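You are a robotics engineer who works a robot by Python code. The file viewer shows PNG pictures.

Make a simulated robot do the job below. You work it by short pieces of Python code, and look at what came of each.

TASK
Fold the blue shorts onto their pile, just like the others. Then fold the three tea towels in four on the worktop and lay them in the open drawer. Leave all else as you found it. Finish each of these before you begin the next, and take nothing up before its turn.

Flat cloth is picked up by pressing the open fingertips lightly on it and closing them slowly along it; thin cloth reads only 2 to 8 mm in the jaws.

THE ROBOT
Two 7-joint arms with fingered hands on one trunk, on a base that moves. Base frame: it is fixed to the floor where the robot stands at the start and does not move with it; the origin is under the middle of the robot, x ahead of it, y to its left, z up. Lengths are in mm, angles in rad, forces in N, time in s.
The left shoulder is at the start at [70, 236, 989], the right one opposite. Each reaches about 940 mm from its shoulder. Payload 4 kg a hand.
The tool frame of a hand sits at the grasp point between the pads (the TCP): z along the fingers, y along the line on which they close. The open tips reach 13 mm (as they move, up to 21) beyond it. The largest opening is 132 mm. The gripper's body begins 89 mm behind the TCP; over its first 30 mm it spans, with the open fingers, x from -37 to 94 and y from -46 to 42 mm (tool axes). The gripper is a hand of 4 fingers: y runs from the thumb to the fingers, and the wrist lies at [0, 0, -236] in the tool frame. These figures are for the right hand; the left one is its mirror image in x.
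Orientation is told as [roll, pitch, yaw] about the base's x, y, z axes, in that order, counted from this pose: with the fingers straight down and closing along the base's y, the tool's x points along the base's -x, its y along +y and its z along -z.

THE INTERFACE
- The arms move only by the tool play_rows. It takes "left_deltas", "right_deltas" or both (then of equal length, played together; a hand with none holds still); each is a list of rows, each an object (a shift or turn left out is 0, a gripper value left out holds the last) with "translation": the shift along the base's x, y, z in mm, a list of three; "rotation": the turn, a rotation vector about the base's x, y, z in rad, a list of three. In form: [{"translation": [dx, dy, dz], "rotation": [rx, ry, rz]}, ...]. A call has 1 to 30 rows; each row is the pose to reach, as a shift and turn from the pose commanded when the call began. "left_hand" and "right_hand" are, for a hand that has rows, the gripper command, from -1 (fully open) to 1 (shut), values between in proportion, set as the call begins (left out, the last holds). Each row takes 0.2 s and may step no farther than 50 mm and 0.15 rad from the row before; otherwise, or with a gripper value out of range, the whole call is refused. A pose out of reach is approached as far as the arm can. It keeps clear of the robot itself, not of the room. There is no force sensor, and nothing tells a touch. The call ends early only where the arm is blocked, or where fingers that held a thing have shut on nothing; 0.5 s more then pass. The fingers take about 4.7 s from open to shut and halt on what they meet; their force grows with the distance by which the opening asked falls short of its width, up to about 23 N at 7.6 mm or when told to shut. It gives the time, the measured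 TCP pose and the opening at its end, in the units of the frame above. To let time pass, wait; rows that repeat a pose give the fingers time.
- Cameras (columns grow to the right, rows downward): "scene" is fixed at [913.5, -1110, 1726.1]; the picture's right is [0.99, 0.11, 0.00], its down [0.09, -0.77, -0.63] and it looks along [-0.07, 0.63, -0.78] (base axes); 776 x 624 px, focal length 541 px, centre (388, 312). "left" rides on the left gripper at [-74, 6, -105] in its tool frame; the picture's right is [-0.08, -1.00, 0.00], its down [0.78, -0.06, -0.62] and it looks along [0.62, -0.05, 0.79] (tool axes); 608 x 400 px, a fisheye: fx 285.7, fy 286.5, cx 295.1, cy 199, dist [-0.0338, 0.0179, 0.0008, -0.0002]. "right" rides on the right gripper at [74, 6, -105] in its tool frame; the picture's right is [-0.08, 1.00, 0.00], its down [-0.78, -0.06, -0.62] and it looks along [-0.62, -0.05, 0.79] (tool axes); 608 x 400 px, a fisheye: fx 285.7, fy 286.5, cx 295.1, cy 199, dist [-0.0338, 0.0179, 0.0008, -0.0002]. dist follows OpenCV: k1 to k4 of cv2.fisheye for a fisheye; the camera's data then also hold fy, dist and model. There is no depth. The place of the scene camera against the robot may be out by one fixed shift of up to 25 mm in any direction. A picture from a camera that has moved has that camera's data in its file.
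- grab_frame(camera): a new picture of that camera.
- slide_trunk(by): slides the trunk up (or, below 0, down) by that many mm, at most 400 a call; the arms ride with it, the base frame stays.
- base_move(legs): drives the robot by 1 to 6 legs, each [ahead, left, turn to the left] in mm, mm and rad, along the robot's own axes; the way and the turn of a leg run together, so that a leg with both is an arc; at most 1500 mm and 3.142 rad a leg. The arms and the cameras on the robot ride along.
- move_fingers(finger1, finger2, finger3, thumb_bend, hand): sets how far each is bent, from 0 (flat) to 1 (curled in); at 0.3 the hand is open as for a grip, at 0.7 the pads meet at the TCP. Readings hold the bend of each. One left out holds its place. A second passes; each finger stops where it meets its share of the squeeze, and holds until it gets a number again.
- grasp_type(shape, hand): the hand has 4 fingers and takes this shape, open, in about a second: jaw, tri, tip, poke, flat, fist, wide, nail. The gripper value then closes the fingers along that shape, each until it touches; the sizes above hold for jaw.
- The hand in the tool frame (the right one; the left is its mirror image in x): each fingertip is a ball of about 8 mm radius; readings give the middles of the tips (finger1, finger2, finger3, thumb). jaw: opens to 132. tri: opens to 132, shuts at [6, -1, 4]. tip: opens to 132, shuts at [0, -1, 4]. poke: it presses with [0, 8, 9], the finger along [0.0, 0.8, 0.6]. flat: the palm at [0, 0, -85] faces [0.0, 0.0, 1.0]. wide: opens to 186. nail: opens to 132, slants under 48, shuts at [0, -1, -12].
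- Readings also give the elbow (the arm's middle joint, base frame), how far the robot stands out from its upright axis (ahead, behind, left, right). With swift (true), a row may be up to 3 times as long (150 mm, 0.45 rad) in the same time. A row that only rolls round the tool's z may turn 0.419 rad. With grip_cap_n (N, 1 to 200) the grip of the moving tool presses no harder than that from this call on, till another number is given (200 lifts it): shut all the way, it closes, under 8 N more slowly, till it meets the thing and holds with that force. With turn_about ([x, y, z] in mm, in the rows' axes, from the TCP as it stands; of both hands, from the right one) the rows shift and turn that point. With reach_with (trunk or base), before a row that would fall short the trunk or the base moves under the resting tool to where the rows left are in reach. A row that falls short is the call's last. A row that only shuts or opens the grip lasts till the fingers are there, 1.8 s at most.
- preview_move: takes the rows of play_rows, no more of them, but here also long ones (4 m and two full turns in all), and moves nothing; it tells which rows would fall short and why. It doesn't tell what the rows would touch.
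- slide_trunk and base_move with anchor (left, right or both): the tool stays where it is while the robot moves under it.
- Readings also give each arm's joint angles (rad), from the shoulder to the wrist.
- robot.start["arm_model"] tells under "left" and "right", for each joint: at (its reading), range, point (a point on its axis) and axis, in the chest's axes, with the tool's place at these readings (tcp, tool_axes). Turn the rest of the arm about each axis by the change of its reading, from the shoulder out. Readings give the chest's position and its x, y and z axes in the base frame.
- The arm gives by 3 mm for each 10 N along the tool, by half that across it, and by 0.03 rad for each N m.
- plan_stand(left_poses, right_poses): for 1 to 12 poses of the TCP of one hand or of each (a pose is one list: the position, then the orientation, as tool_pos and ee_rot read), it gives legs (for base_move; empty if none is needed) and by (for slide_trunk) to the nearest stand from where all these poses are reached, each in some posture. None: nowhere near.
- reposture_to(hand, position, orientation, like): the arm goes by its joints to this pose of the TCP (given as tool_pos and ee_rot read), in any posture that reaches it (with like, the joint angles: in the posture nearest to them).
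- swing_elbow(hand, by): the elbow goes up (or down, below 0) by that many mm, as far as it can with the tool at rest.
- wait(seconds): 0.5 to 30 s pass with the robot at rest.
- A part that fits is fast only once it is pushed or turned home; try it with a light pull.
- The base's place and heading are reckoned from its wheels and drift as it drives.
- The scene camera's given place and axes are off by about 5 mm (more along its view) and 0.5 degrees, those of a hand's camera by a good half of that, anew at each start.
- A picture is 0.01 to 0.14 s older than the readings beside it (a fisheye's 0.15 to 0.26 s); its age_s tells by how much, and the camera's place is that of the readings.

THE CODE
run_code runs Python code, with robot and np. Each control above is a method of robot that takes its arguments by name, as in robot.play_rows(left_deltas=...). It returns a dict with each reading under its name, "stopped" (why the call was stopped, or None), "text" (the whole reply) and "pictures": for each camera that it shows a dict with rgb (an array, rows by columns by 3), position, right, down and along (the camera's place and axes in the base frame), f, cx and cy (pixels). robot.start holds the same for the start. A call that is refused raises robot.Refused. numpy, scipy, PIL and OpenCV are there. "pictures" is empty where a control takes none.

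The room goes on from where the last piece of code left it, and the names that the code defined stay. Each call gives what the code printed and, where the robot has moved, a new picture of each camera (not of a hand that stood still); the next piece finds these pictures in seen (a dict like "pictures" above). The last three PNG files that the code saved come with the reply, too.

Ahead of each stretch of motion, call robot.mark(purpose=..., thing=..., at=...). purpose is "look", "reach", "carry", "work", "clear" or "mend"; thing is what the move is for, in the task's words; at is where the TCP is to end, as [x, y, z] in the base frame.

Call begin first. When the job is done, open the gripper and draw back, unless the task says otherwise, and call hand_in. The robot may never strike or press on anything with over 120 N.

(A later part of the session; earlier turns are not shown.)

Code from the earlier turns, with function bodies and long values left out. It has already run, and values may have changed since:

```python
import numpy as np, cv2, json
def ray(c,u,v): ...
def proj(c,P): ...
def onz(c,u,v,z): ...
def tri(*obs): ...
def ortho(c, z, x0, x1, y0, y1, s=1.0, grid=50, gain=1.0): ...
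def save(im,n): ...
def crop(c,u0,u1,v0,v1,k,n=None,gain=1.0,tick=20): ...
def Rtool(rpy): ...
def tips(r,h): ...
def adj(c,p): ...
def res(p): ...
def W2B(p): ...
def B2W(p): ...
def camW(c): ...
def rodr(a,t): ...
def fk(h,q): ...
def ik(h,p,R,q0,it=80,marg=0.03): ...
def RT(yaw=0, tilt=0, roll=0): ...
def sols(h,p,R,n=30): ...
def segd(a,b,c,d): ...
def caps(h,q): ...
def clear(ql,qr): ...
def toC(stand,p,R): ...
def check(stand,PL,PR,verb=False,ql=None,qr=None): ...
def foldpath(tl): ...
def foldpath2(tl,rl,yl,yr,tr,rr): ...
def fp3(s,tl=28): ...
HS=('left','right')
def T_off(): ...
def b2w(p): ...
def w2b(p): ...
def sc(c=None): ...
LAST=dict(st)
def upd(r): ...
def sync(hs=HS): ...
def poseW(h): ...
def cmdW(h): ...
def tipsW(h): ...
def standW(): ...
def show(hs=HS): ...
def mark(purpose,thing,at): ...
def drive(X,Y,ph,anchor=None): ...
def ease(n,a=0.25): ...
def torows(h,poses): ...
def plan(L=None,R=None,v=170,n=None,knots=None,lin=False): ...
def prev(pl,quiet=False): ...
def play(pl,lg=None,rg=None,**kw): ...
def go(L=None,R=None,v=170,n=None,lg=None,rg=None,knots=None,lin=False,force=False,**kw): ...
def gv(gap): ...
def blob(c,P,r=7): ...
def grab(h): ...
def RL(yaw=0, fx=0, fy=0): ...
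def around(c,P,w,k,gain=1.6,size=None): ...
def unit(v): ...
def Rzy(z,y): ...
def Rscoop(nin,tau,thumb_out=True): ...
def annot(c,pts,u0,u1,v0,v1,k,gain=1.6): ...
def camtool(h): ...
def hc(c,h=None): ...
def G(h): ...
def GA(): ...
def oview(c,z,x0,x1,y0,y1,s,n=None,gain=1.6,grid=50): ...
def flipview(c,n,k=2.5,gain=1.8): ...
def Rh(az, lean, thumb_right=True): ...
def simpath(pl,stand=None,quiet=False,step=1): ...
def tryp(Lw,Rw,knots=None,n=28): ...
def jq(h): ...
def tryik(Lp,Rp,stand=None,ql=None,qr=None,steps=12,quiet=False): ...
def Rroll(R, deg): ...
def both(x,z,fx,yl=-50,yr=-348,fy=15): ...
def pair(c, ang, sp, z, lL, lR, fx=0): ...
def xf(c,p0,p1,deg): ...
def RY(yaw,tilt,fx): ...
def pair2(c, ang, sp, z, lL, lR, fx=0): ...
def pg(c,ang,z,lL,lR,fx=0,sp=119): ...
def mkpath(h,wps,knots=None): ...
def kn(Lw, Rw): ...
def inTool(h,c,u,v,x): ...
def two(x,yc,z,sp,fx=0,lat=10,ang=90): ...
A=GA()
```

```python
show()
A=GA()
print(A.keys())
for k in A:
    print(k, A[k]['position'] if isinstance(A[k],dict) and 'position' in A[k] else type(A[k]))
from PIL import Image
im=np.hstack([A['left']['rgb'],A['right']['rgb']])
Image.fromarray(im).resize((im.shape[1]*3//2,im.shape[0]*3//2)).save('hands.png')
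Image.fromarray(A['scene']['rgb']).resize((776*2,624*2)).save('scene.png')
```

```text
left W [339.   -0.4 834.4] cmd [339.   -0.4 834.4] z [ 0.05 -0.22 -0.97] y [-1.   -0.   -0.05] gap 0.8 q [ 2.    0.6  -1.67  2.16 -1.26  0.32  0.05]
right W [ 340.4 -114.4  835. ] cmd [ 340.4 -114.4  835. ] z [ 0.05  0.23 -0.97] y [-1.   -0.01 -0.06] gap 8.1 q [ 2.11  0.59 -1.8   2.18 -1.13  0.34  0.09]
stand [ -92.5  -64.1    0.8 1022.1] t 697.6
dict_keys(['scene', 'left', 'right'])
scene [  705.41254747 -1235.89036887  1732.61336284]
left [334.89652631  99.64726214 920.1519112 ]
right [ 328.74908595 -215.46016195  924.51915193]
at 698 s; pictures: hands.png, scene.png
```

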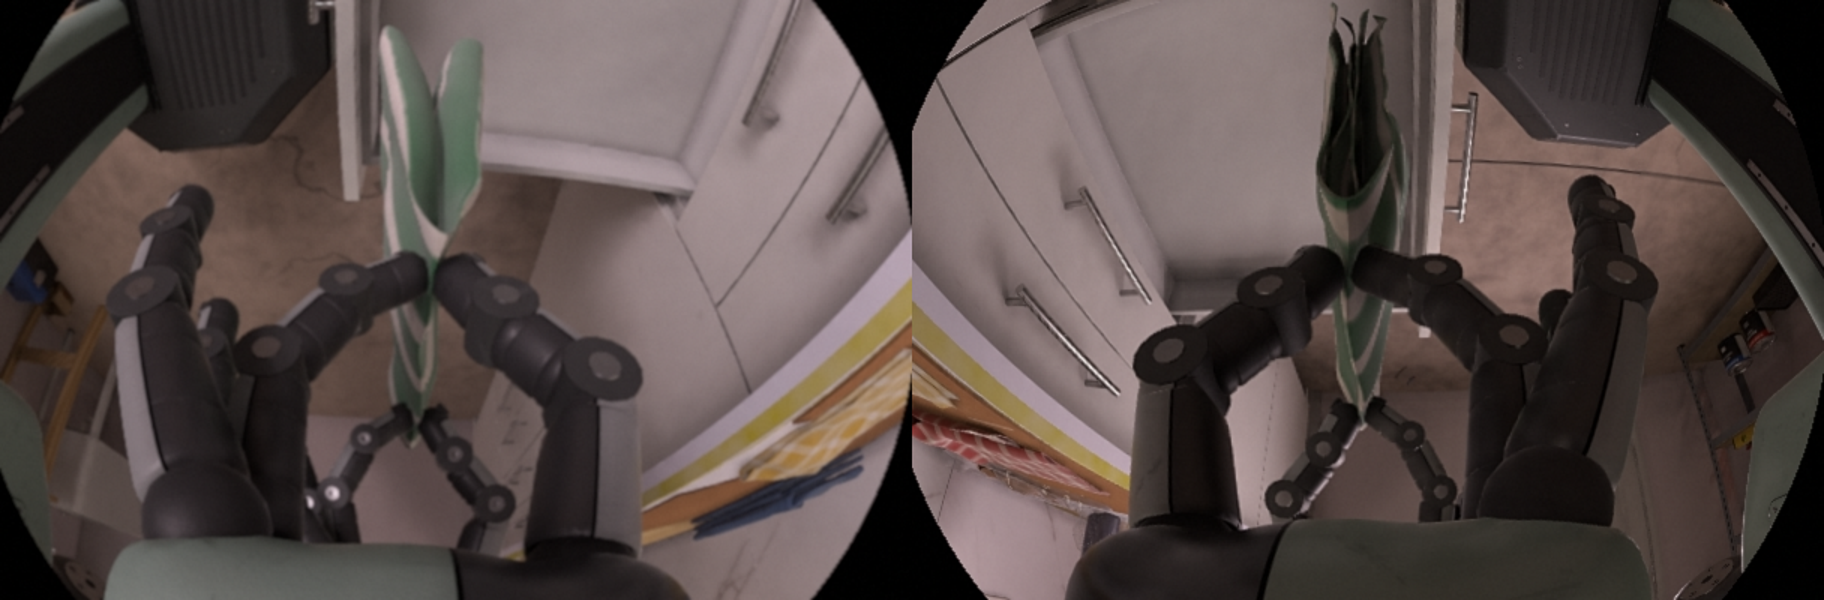

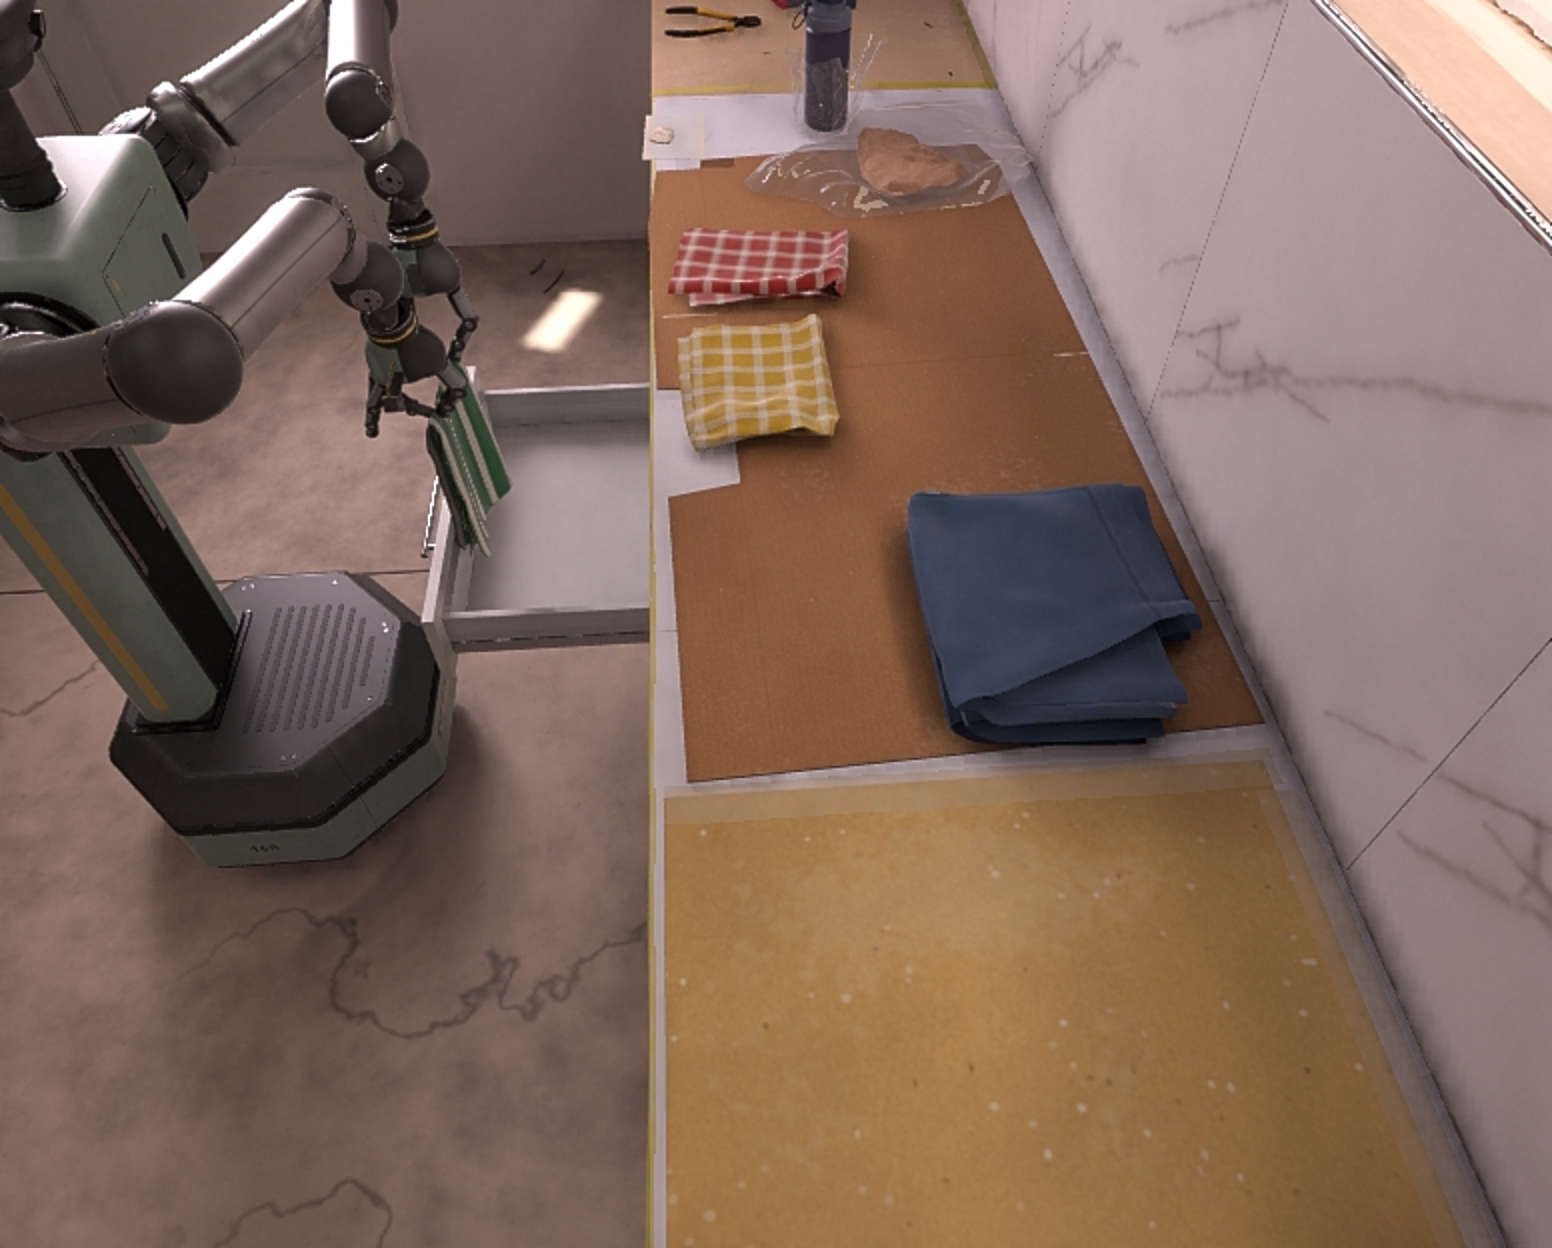

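```python
crop(A['scene'],195,345,170,345,6,'s.png',1.5,10)
crop(A['left'],200,520,0,170,4,'l.png',1.5,10)
crop(A['right'],70,410,0,250,4,'r.png',1.5,10);
```

```text
at 698 s; pictures: s.png, l.png, r.png
```

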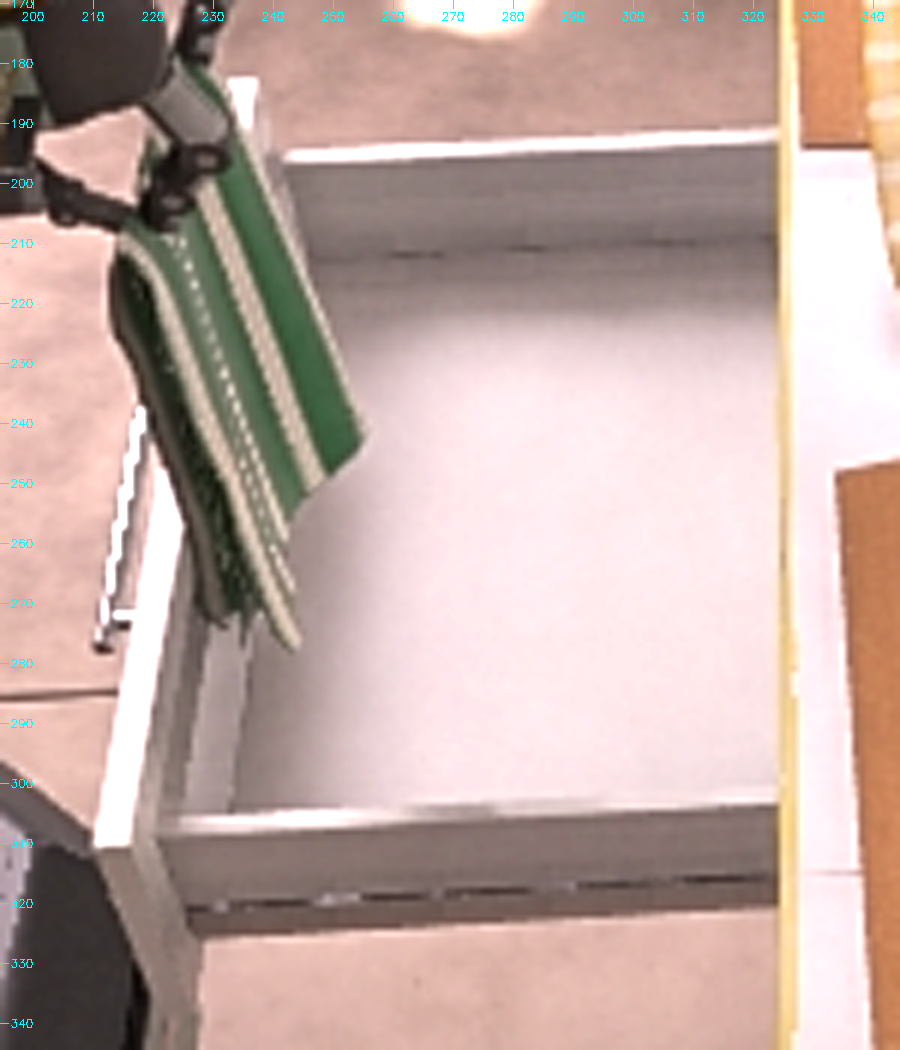

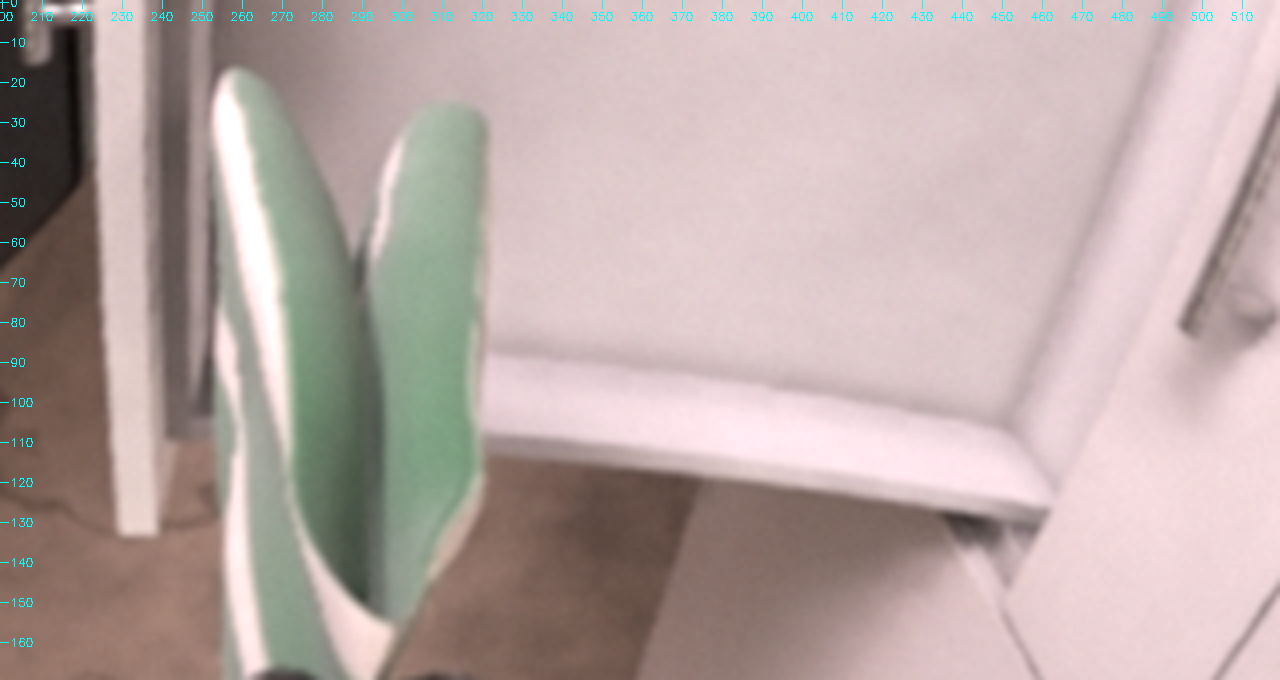

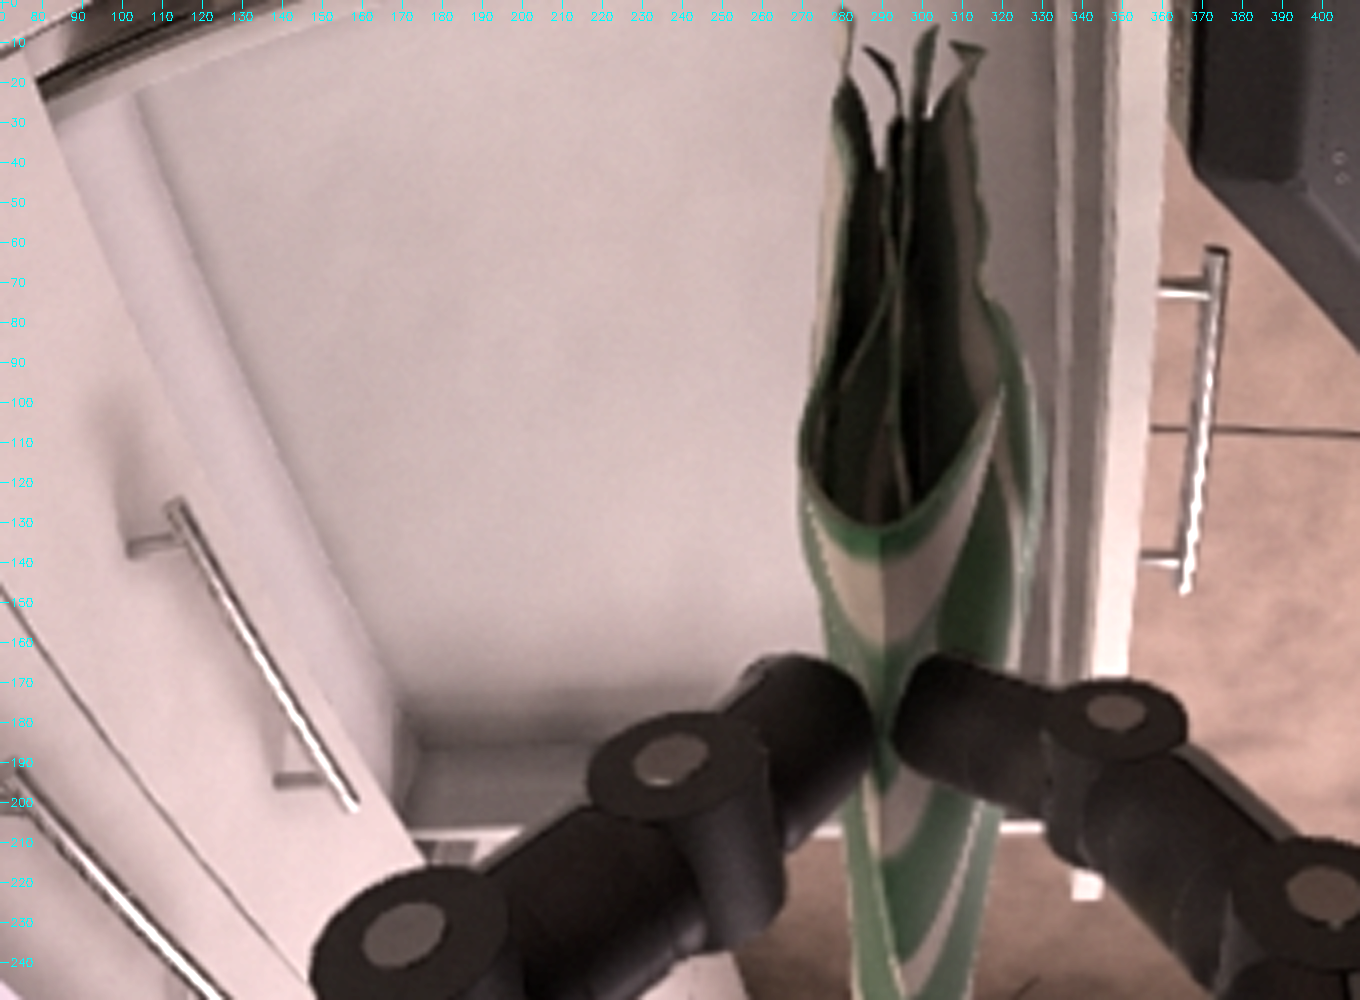

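```python
s,l,r=A['scene'],A['left'],A['right']
print('panel right end outer',tri((s,210.3,310.3),(l,229,133)))
print('panel right end inner',tri((s,216,310.3),(l,239,133)))
print('panel left end outer',tri((s,232.6,182.2),(r,344.3,224)))
print('panel left end inner',tri((s,237.5,182),(r,337.7,224)))
print('handle right end',tri((s,211.5,276.5),(l,208.5,14),(r,373.5,62)))
print('right back floor corner',tri((l,450,106),(r,103,23)))
print('right wall top outer at cabinet',tri((l,460,130),(r,80,24)))
for z in (400,410,420,430):
    print(z,'L back corner',onz(l,450,106,z).round(0),'R',onz(r,103,23,z).round(0),'left back',onz(r,170,176,z).round(0),'scene far floor edge',onz(s,290,221,z).round(0), 'near floor line',onz(l,322,87,z).round(0))
for h in HS:
    t=tipsW(h);print(h,t.round(0),proj(s,t).round(1))
save(annot(s,list(tipsW('left'))+list(tipsW('right')),170,260,140,240,8),'a.png')
print(LAST.keys())
```

```text
panel right end outer (array([ 259.4, -209.2,  523.6]), [2.4, 2.4])
panel right end inner (array([ 276.4, -209.9,  522.8]), [1.7, 1.7])
panel left end outer (array([256.6, 403.4, 511.4]), [0.3, 0.3])
panel left end inner (array([273.8, 405. , 510.1]), [0.3, 0.3])
handle right end (array([222.6, -11.6, 457.1]), [0.5, 0.7, 1.0])
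right back floor corner (array([ 715.8, -157.7,  442.3]), [4.0, 4.0])
right wall top outer at cabinet (array([ 724.3, -180.4,  497.2]), [3.0, 3.0])
400 L back corner [ 744. -179.  400.] R [ 755. -152.  400.] left back [753. 324. 400.] scene far floor edge [452. 305. 400.] near floor line [ 430. -177.  400.]
410 L back corner [ 736. -173.  410.] R [ 747. -154.  410.] left back [745. 314. 410.] scene far floor edge [454. 294. 410.] near floor line [ 429. -172.  410.]
420 L back corner [ 728. -168.  420.] R [ 739. -155.  420.] left back [737. 304. 420.] scene far floor edge [456. 282. 420.] near floor line [ 427. -167.  420.]
430 L back corner [ 720. -163.  430.] R [ 731. -156.  430.] left back [729. 293. 430.] scene far floor edge [458. 270. 430.] near floor line [ 425. -161.  430.]
left [[261.  20. 822.]
 [333.  -2. 829.]
 [262. -24. 832.]
 [351.  -1. 832.]] [[193.4 176.4]
 [218.4 178.1]
 [189.9 183.3]
 [224.7 176.4]]
right [[ 262. -137.  822.]
 [ 333. -114.  832.]
 [ 263.  -92.  832.]
 [ 351. -115.  833.]] [[183.9 214.2]
 [212.5 203.9]
 [186.4 199.6]
 [219.5 203.4]]
dict_keys(['stopped', 'text', 'clock', 'left_tool_pos', 'left_ee_rot', 'left_finger_gap', 'left_shape', 'left_bend', 'left_fingertips', 'left_joint angles', 'left_elbow', 'right_tool_pos', 'right_ee_rot', 'right_finger_gap', 'right_shape', 'right_bend', 'right_fingertips', 'right_joint angles', 'right_elbow', 'trunk travel left (down, up)', 'robot x, y, heading', 'stands out', 'chest position', 'chest axes', 'pictures', 'arm_model', "left joints allow a turn about the tool's z of", "right joints allow a turn about the tool's z of"])
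at 698 s; pictures: a.png
```

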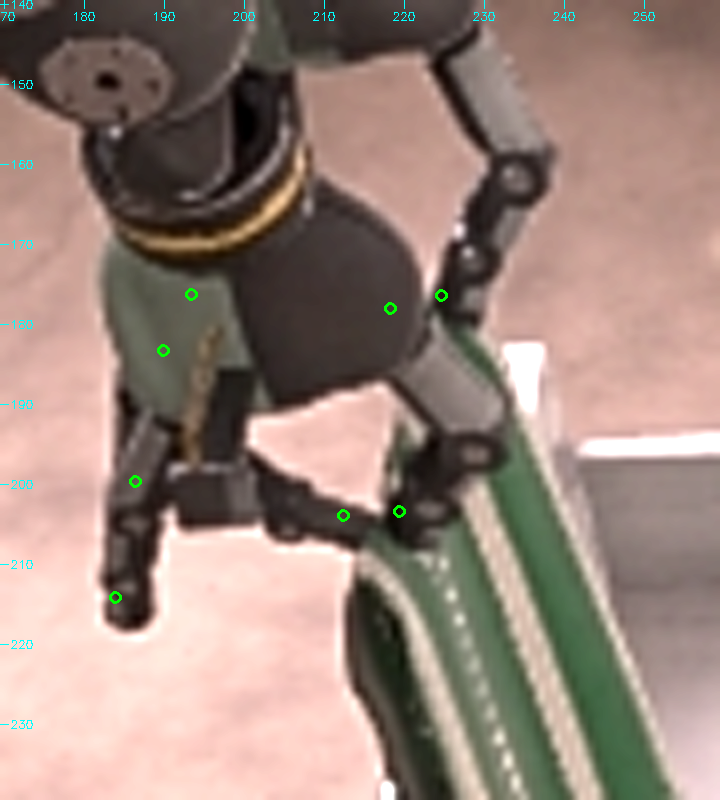

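```python
def ony(c,u,v,y):
    o,d=ray(c,u,v);return (o+d*(y-o[1])/d[1]).round(1)
def onx(c,u,v,x):
    o,d=ray(c,u,v);return (o+d*(x-o[0])/d[0]).round(1)
# right wall top outer edge: scene (260,306.5), left cam (330,113)
for y in (-175,-180,-185):
    print(y,'top',ony(s,260,306.7,y),ony(l,330,113.5,y),'seam',ony(s,260,319,y),'bottom',ony(s,260,324,y))
for y in (-163,-168,-173):
    print(y,'inner top',ony(s,260,303.7,y),ony(l,330,108.5,y),'floor',ony(l,330,87.5,y),ony(l,400,97,y))
for y in (340,350,360):
    print(y,'left wall top',ony(s,280,194.7,y),ony(r,190,206,y),'floor',ony(s,280,211,y),ony(r,190,186,y))
print('front inner wall',[onz(s,227,300,z).round(0) for z in (490,497)],[onz(r,333.5,50,z).round(0) for z in (490,497)],[onz(l,252,50,z).round(0) for z in (490,497)])
print('floor front',[onz(s,233,300,z).round(0) for z in (410,420,430)])
print('upper handle',tri((r,113,125),(l,496,81)))
```

```text
-175 top [ 395.3 -175.   486.8] [ 433.  -175.   502.4] seam [ 384.6 -175.   428.5] bottom [ 380.1 -175.   403.8]
-180 top [ 396.8 -180.   492.7] [ 434.8 -180.   494.8] seam [ 386.1 -180.   434.6] bottom [ 381.7 -180.   410.1]
-185 top [ 398.3 -185.   498.6] [ 436.6 -185.   487.2] seam [ 387.7 -185.   440.8] bottom [ 383.2 -185.   416.4]
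-163 inner top [ 394.4 -163.   486.6] [ 430.8 -163.   504.7] floor [ 441.4 -163.   426. ] [ 590.2 -163.   430.3]
-168 inner top [ 395.8 -168.   492.4] [ 432.7 -168.   496.8] floor [ 443.4 -168.   416.6] [ 595.1 -168.   421. ]
-173 inner top [ 397.3 -173.   498.2] [ 434.5 -173.   488.9] floor [ 445.4 -173.   407.2] [ 600.  -173.   411.6]
340 left wall top [428.4 340.  494.8] [662.2 340.  498.6] floor [416.8 340.  420.2] [683.1 340.  427.4]
350 left wall top [426.6 350.  487. ] [668.2 350.  491. ] floor [415.  350.  411.9] [689.4 350.  418.5]
360 left wall top [424.9 360.  479.1] [674.2 360.  483.3] floor [413.2 360.  403.5] [695.8 360.  409.5]
front inner wall [array([ 295., -144.,  490.]), array([ 297., -150.,  497.])] [array([297., -46., 490.]), array([297., -49., 497.])] [array([296., -67., 490.]), array([297., -64., 497.])]
floor front [array([287., -75., 410.]), array([291., -84., 420.]), array([294., -93., 430.])]
upper handle (array([651.7, -11.4, 600.9]), [2.1, 2.1])
at 698 s; pictures: none, as the robot has not moved
```

```python
yc=-62
P1=[two(280,-59,815,113,-5,15),two(216,yc,785,113,-12,16),two(208,yc,728,113,-12,16)]
P2=[two(260,yc,722,113,-10,16),two(335,yc,708,113,-4,14),two(430,yc,655,113,3,12),two(495,yc,580,113,6,12),two(528,yc,530,113,7,12),two(555,yc,447,113,2,10)]
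Lw=[p[0] for p in P1+P2];Rw=[p[1] for p in P1+P2]
tryp(Lw,Rw,kn(Lw,Rw),n=30)
q=tryik(Lw,Rw)
```

```text
n 30 every row is in reach
[np.float64(0.0), np.float64(0.0)] clr 53 [ 1.93  0.65 -1.66  2.25 -1.21  0.38  0.13] [ 2.05  0.64 -1.79  2.27 -1.09  0.39  0.18]
[np.float64(0.1), np.float64(0.1)] clr 53 [ 1.85  0.67 -1.66  2.38 -1.15  0.37  0.25] [ 1.97  0.68 -1.79  2.4  -1.03  0.37  0.29]
[np.float64(0.1), np.float64(0.1)] clr 53 [ 1.73  0.65 -1.75  2.38 -1.11  0.19  0.2 ] [ 1.85  0.65 -1.88  2.4  -1.    0.2   0.24]
[np.float64(0.0), np.float64(0.0)] clr 53 [ 1.73  0.64 -1.77  2.23 -1.12  0.21  0.06] [ 1.84  0.64 -1.91  2.26 -1.01  0.22  0.1 ]
[np.float64(0.0), np.float64(0.0)] clr 53 [ 1.73  0.57 -1.81  2.04 -1.14  0.15 -0.09] [ 1.84  0.57 -1.95  2.07 -1.02  0.18 -0.04]
[np.float64(0.3), np.float64(0.2)] clr 53 [ 1.66  0.46 -1.89  1.73 -1.06  0.05 -0.31] [ 1.75  0.46 -2.02  1.77 -0.96  0.09 -0.25]
[np.float64(0.0), np.float64(0.3)] clr 53 [ 1.53  0.35 -1.97  1.41 -0.93  0.03 -0.51] [ 1.6   0.35 -2.09  1.46 -0.83  0.08 -0.42]
[np.float64(0.1), np.float64(0.1)] clr 53 [ 1.44  0.25 -2.01  1.17 -0.84  0.08 -0.62] [ 1.5   0.26 -2.13  1.23 -0.76  0.12 -0.52]
[np.float64(0.2), np.float64(0.1)] clr 52 [ 1.21 -0.12 -2.22  0.38 -0.82  0.48 -0.78] [ 1.27 -0.04 -2.27  0.56 -0.74  0.45 -0.66]
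at 698 s; pictures: scene
```

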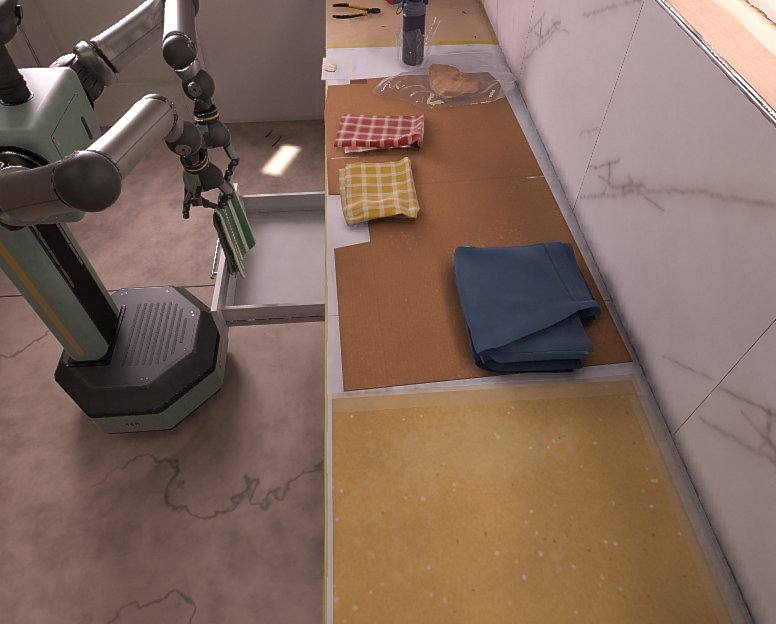

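```python
print(LAST['trunk travel left (down, up)'])
P1=[two(280,-59,812,113,-5,15),two(208,yc,780,113,-12,16)]
Lw=[p[0] for p in P1];Rw=[p[1] for p in P1]
mark('carry','green tea towel',[208,yc,728])
go(Lw,Rw,v=110,knots=kn(Lw,Rw))
upd(robot.slide_trunk(by=-52));sync()
show()
A=GA()
def hands(A,n='hands.png',k=1.5,gain=1.3):
    im=np.hstack([A['left']['rgb'],A['right']['rgb']])
    im=np.clip(cv2.resize(im,None,fx=k,fy=k,interpolation=cv2.INTER_CUBIC)*float(gain),0,255).astype(np.uint8);save(im,n)
hands(A)
crop(A['scene'],130,345,150,345,5,'s.png',1.3,10);
```

```text
[-501.0, 439.0]
left W [207.7  -5.8 728.7] cmd [207.7  -5.8 728.7] z [-0.2  -0.27 -0.94] y [-0.98 -0.    0.21] gap 1.1 q [ 1.85  0.67 -1.66  2.43 -1.13  0.35  0.3 ]
right W [ 207.8 -118.3  728.5] cmd [ 207.8 -118.3  728.5] z [-0.2   0.27 -0.94] y [-0.98 -0.    0.21] gap 7.8 q [ 1.96  0.68 -1.78  2.44 -1.03  0.35  0.32]
stand [-92.5 -64.1   0.8 969.2] t 702.1
at 703 s; pictures: scene, right, left, hands.png, s.png
```

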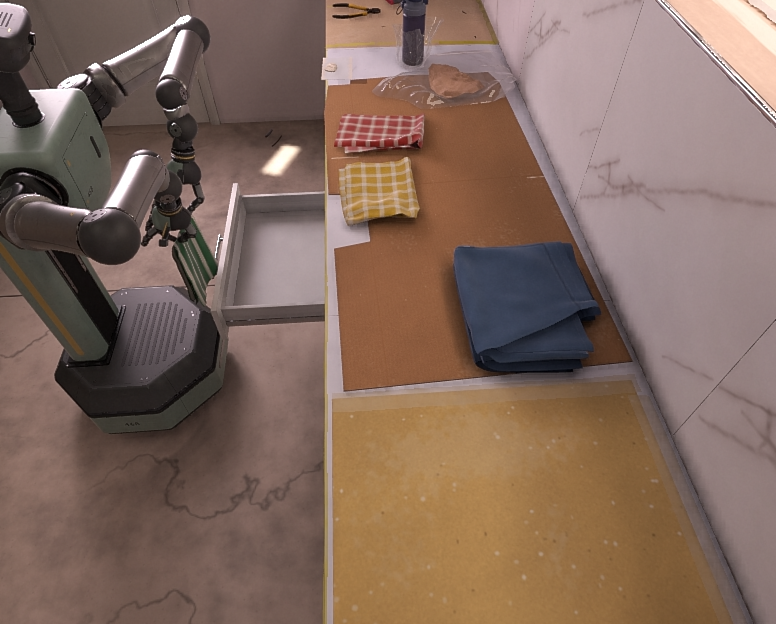

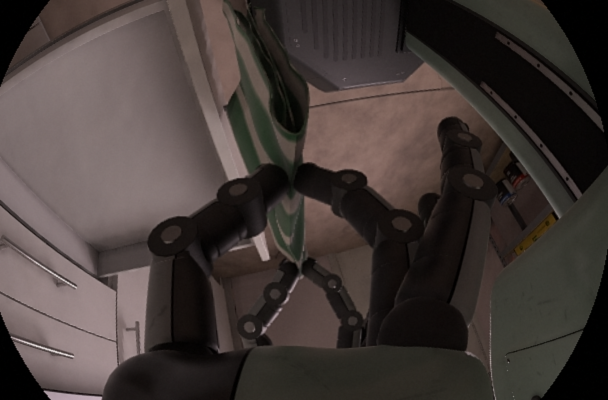

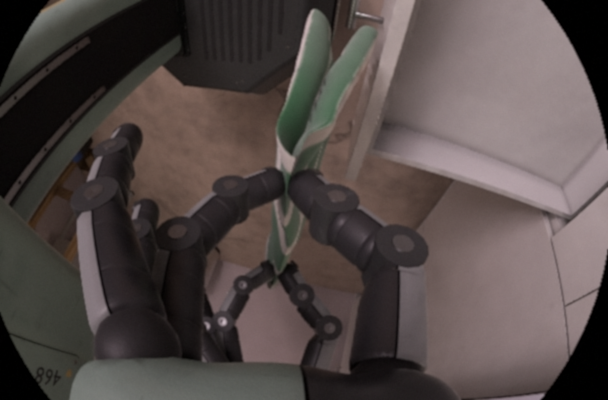

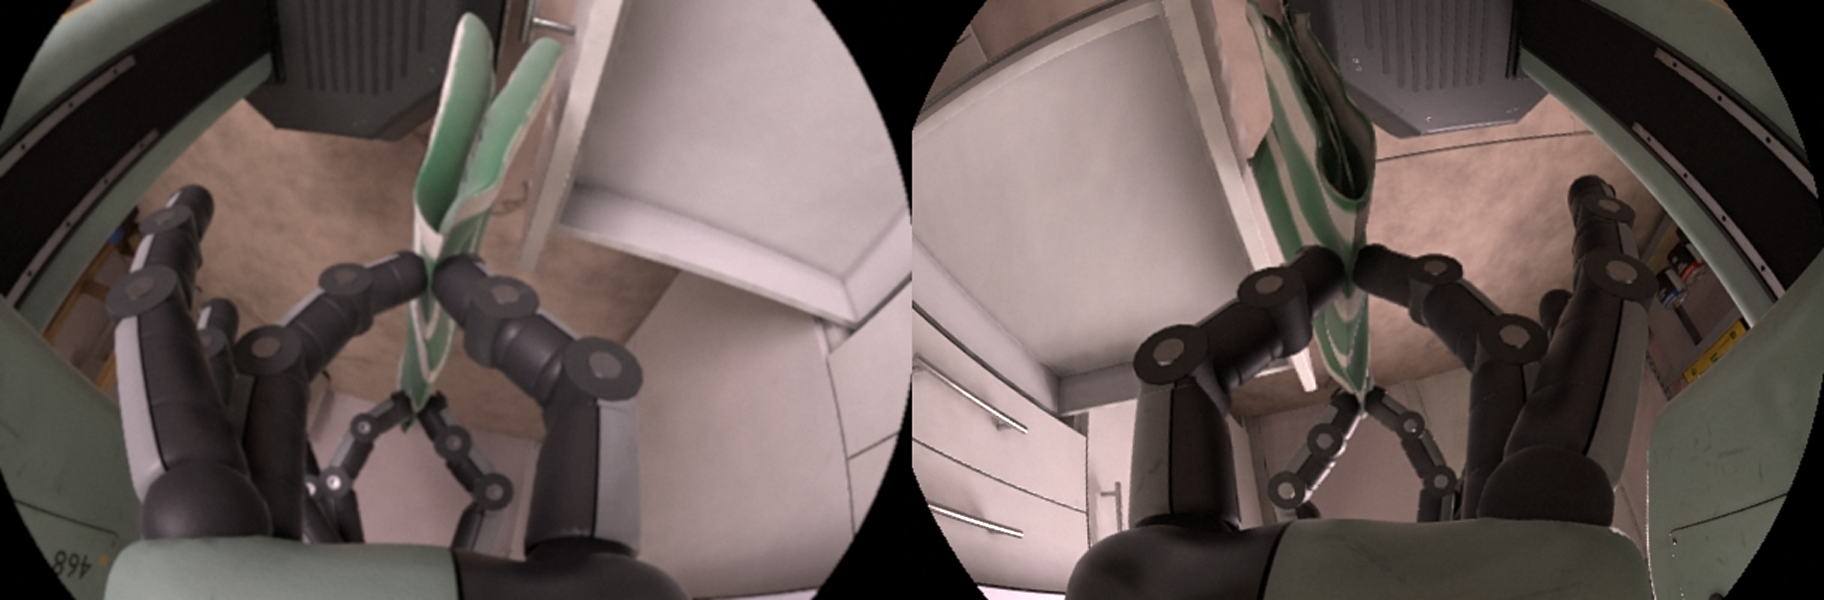

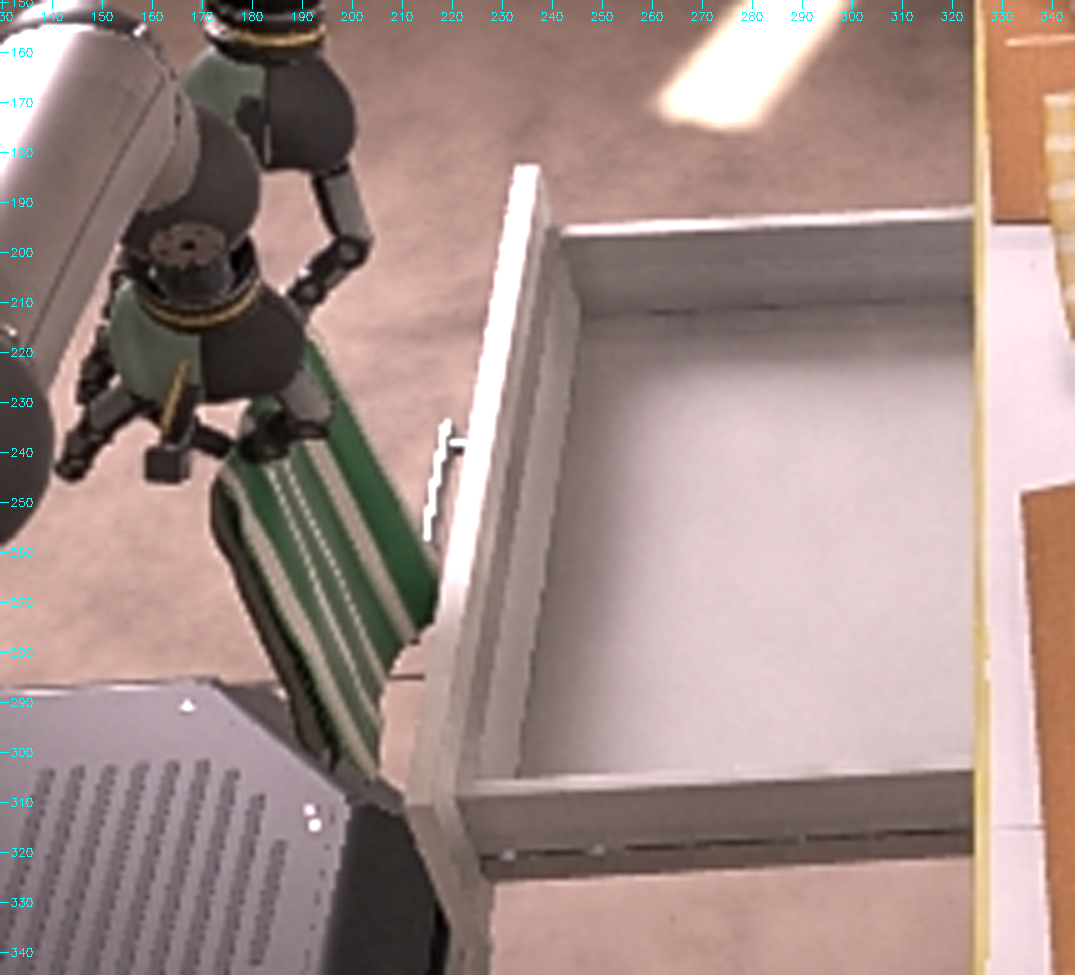

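```python
print(tri((s,244,277.5),(r,281,5)), tri((s,231.5,273.5),(r,313,11)))
yc=-57
P2=[two(265,-60,724,113,-10,16),two(340,yc,708,113,-4,14),two(420,yc,655,113,3,12),two(478,yc,585,113,6,12),two(520,yc,535,113,7,12),two(548,yc,495,113,5,11)]
Lw=[p[0] for p in P2];Rw=[p[1] for p in P2]
mark('carry','green tea towel',[548,yc,495])
go(Lw,Rw,v=120,knots=kn(Lw,Rw))
show()
A=GA();hands(A)
crop(A['scene'],195,345,170,345,6,'s.png',1.3,10);
```

```text
(array([ 364. , -144.4,  584.1]), [1.0, 1.0]) (array([ 328.9, -137.1,  595.4]), [2.1, 2.1])
left W [547.9  -1.1 494.5] cmd [548.   -0.5 495. ] z [ 0.09 -0.19 -0.98] y [-1.   -0.   -0.09] gap 1.1 q [ 1.49  0.21 -2.05  1.1  -0.88  0.18 -0.61]
right W [ 548.5 -113.4  494. ] cmd [ 548.  -113.5  495. ] z [ 0.09  0.19 -0.98] y [-1.    0.   -0.09] gap 7.8 q [ 1.54  0.2  -2.15  1.15 -0.8   0.22 -0.51]
stand [-92.5 -64.1   0.8 968.9] t 707.8
at 708 s; pictures: scene, right, left, hands.png, s.png
```

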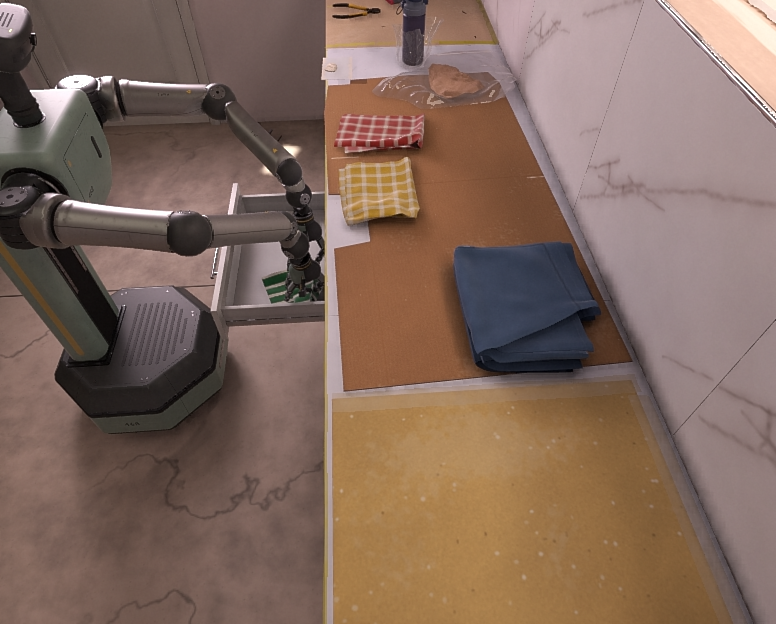

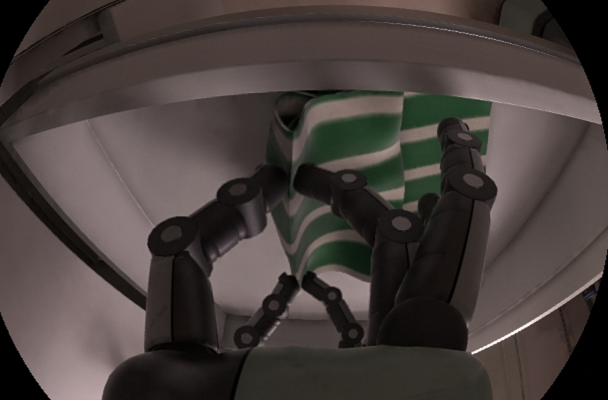

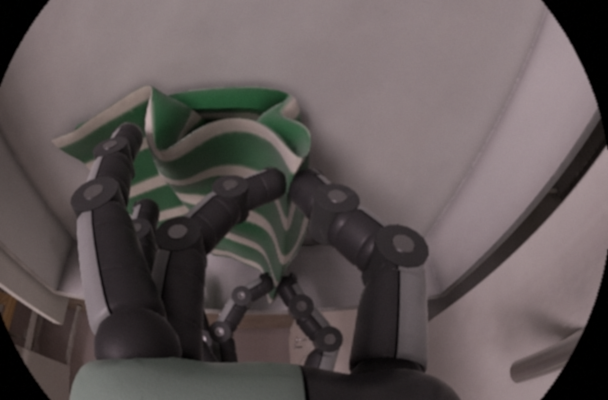

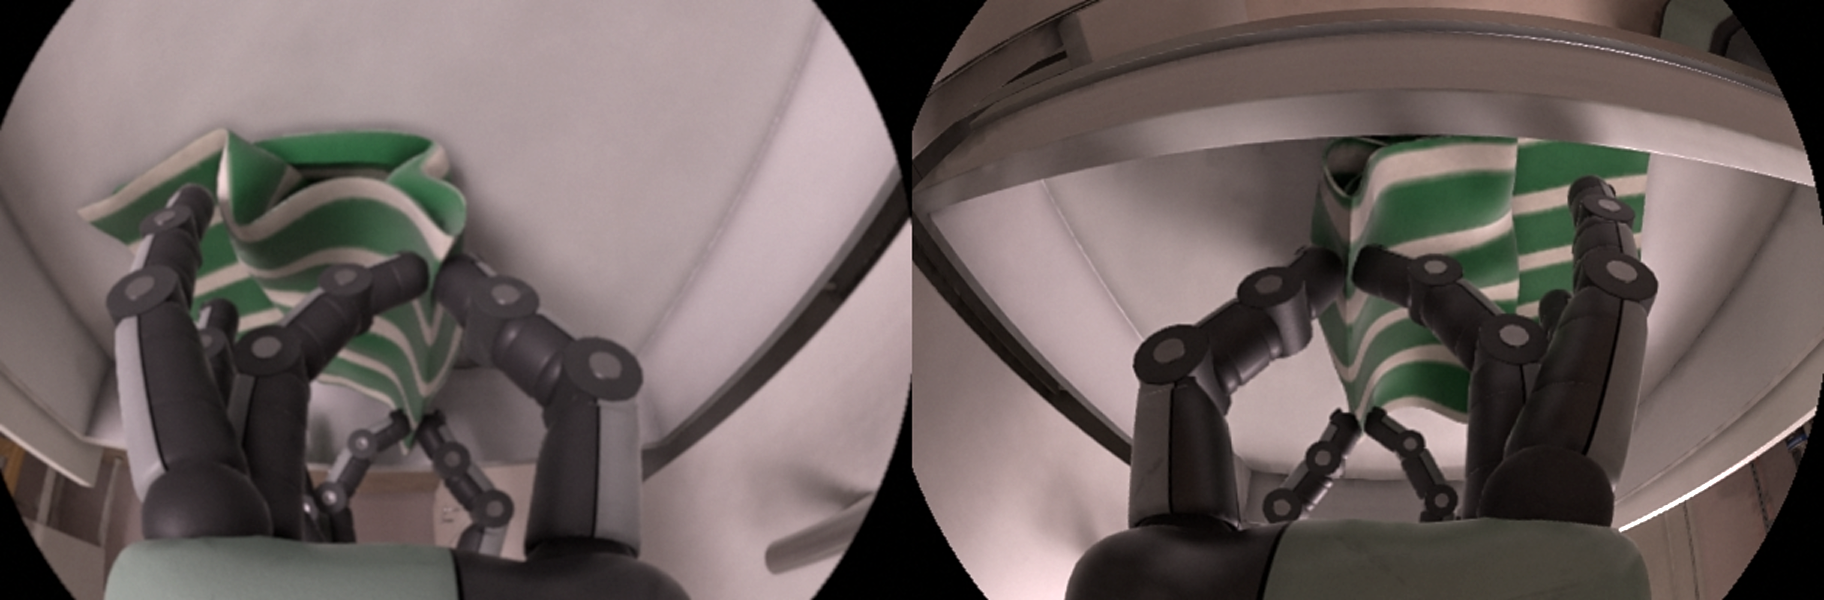

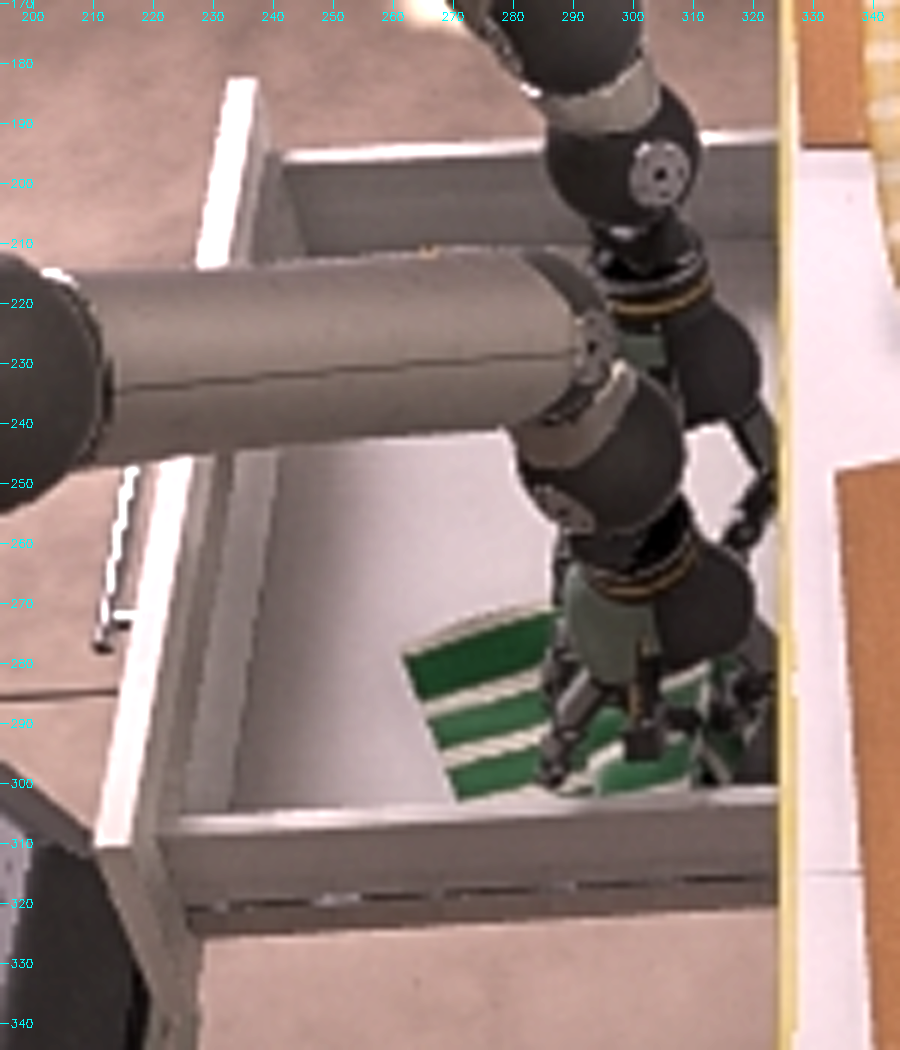

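```python
crop(A['left'],30,340,60,310,4,'l.png',1.6,10)
crop(A['right'],240,540,70,310,4,'r.png',1.9,10)
a=oview(A['left'],428,320,620,-200,100,2,None,1.6);b=oview(A['right'],428,320,620,-200,100,2,None,1.9);c=oview(A['scene'],428,320,620,-200,100,2,None,1.3)
save(np.hstack([a,b,c]),'o.png')
```

```text
at 708 s; pictures: l.png, r.png, o.png
```

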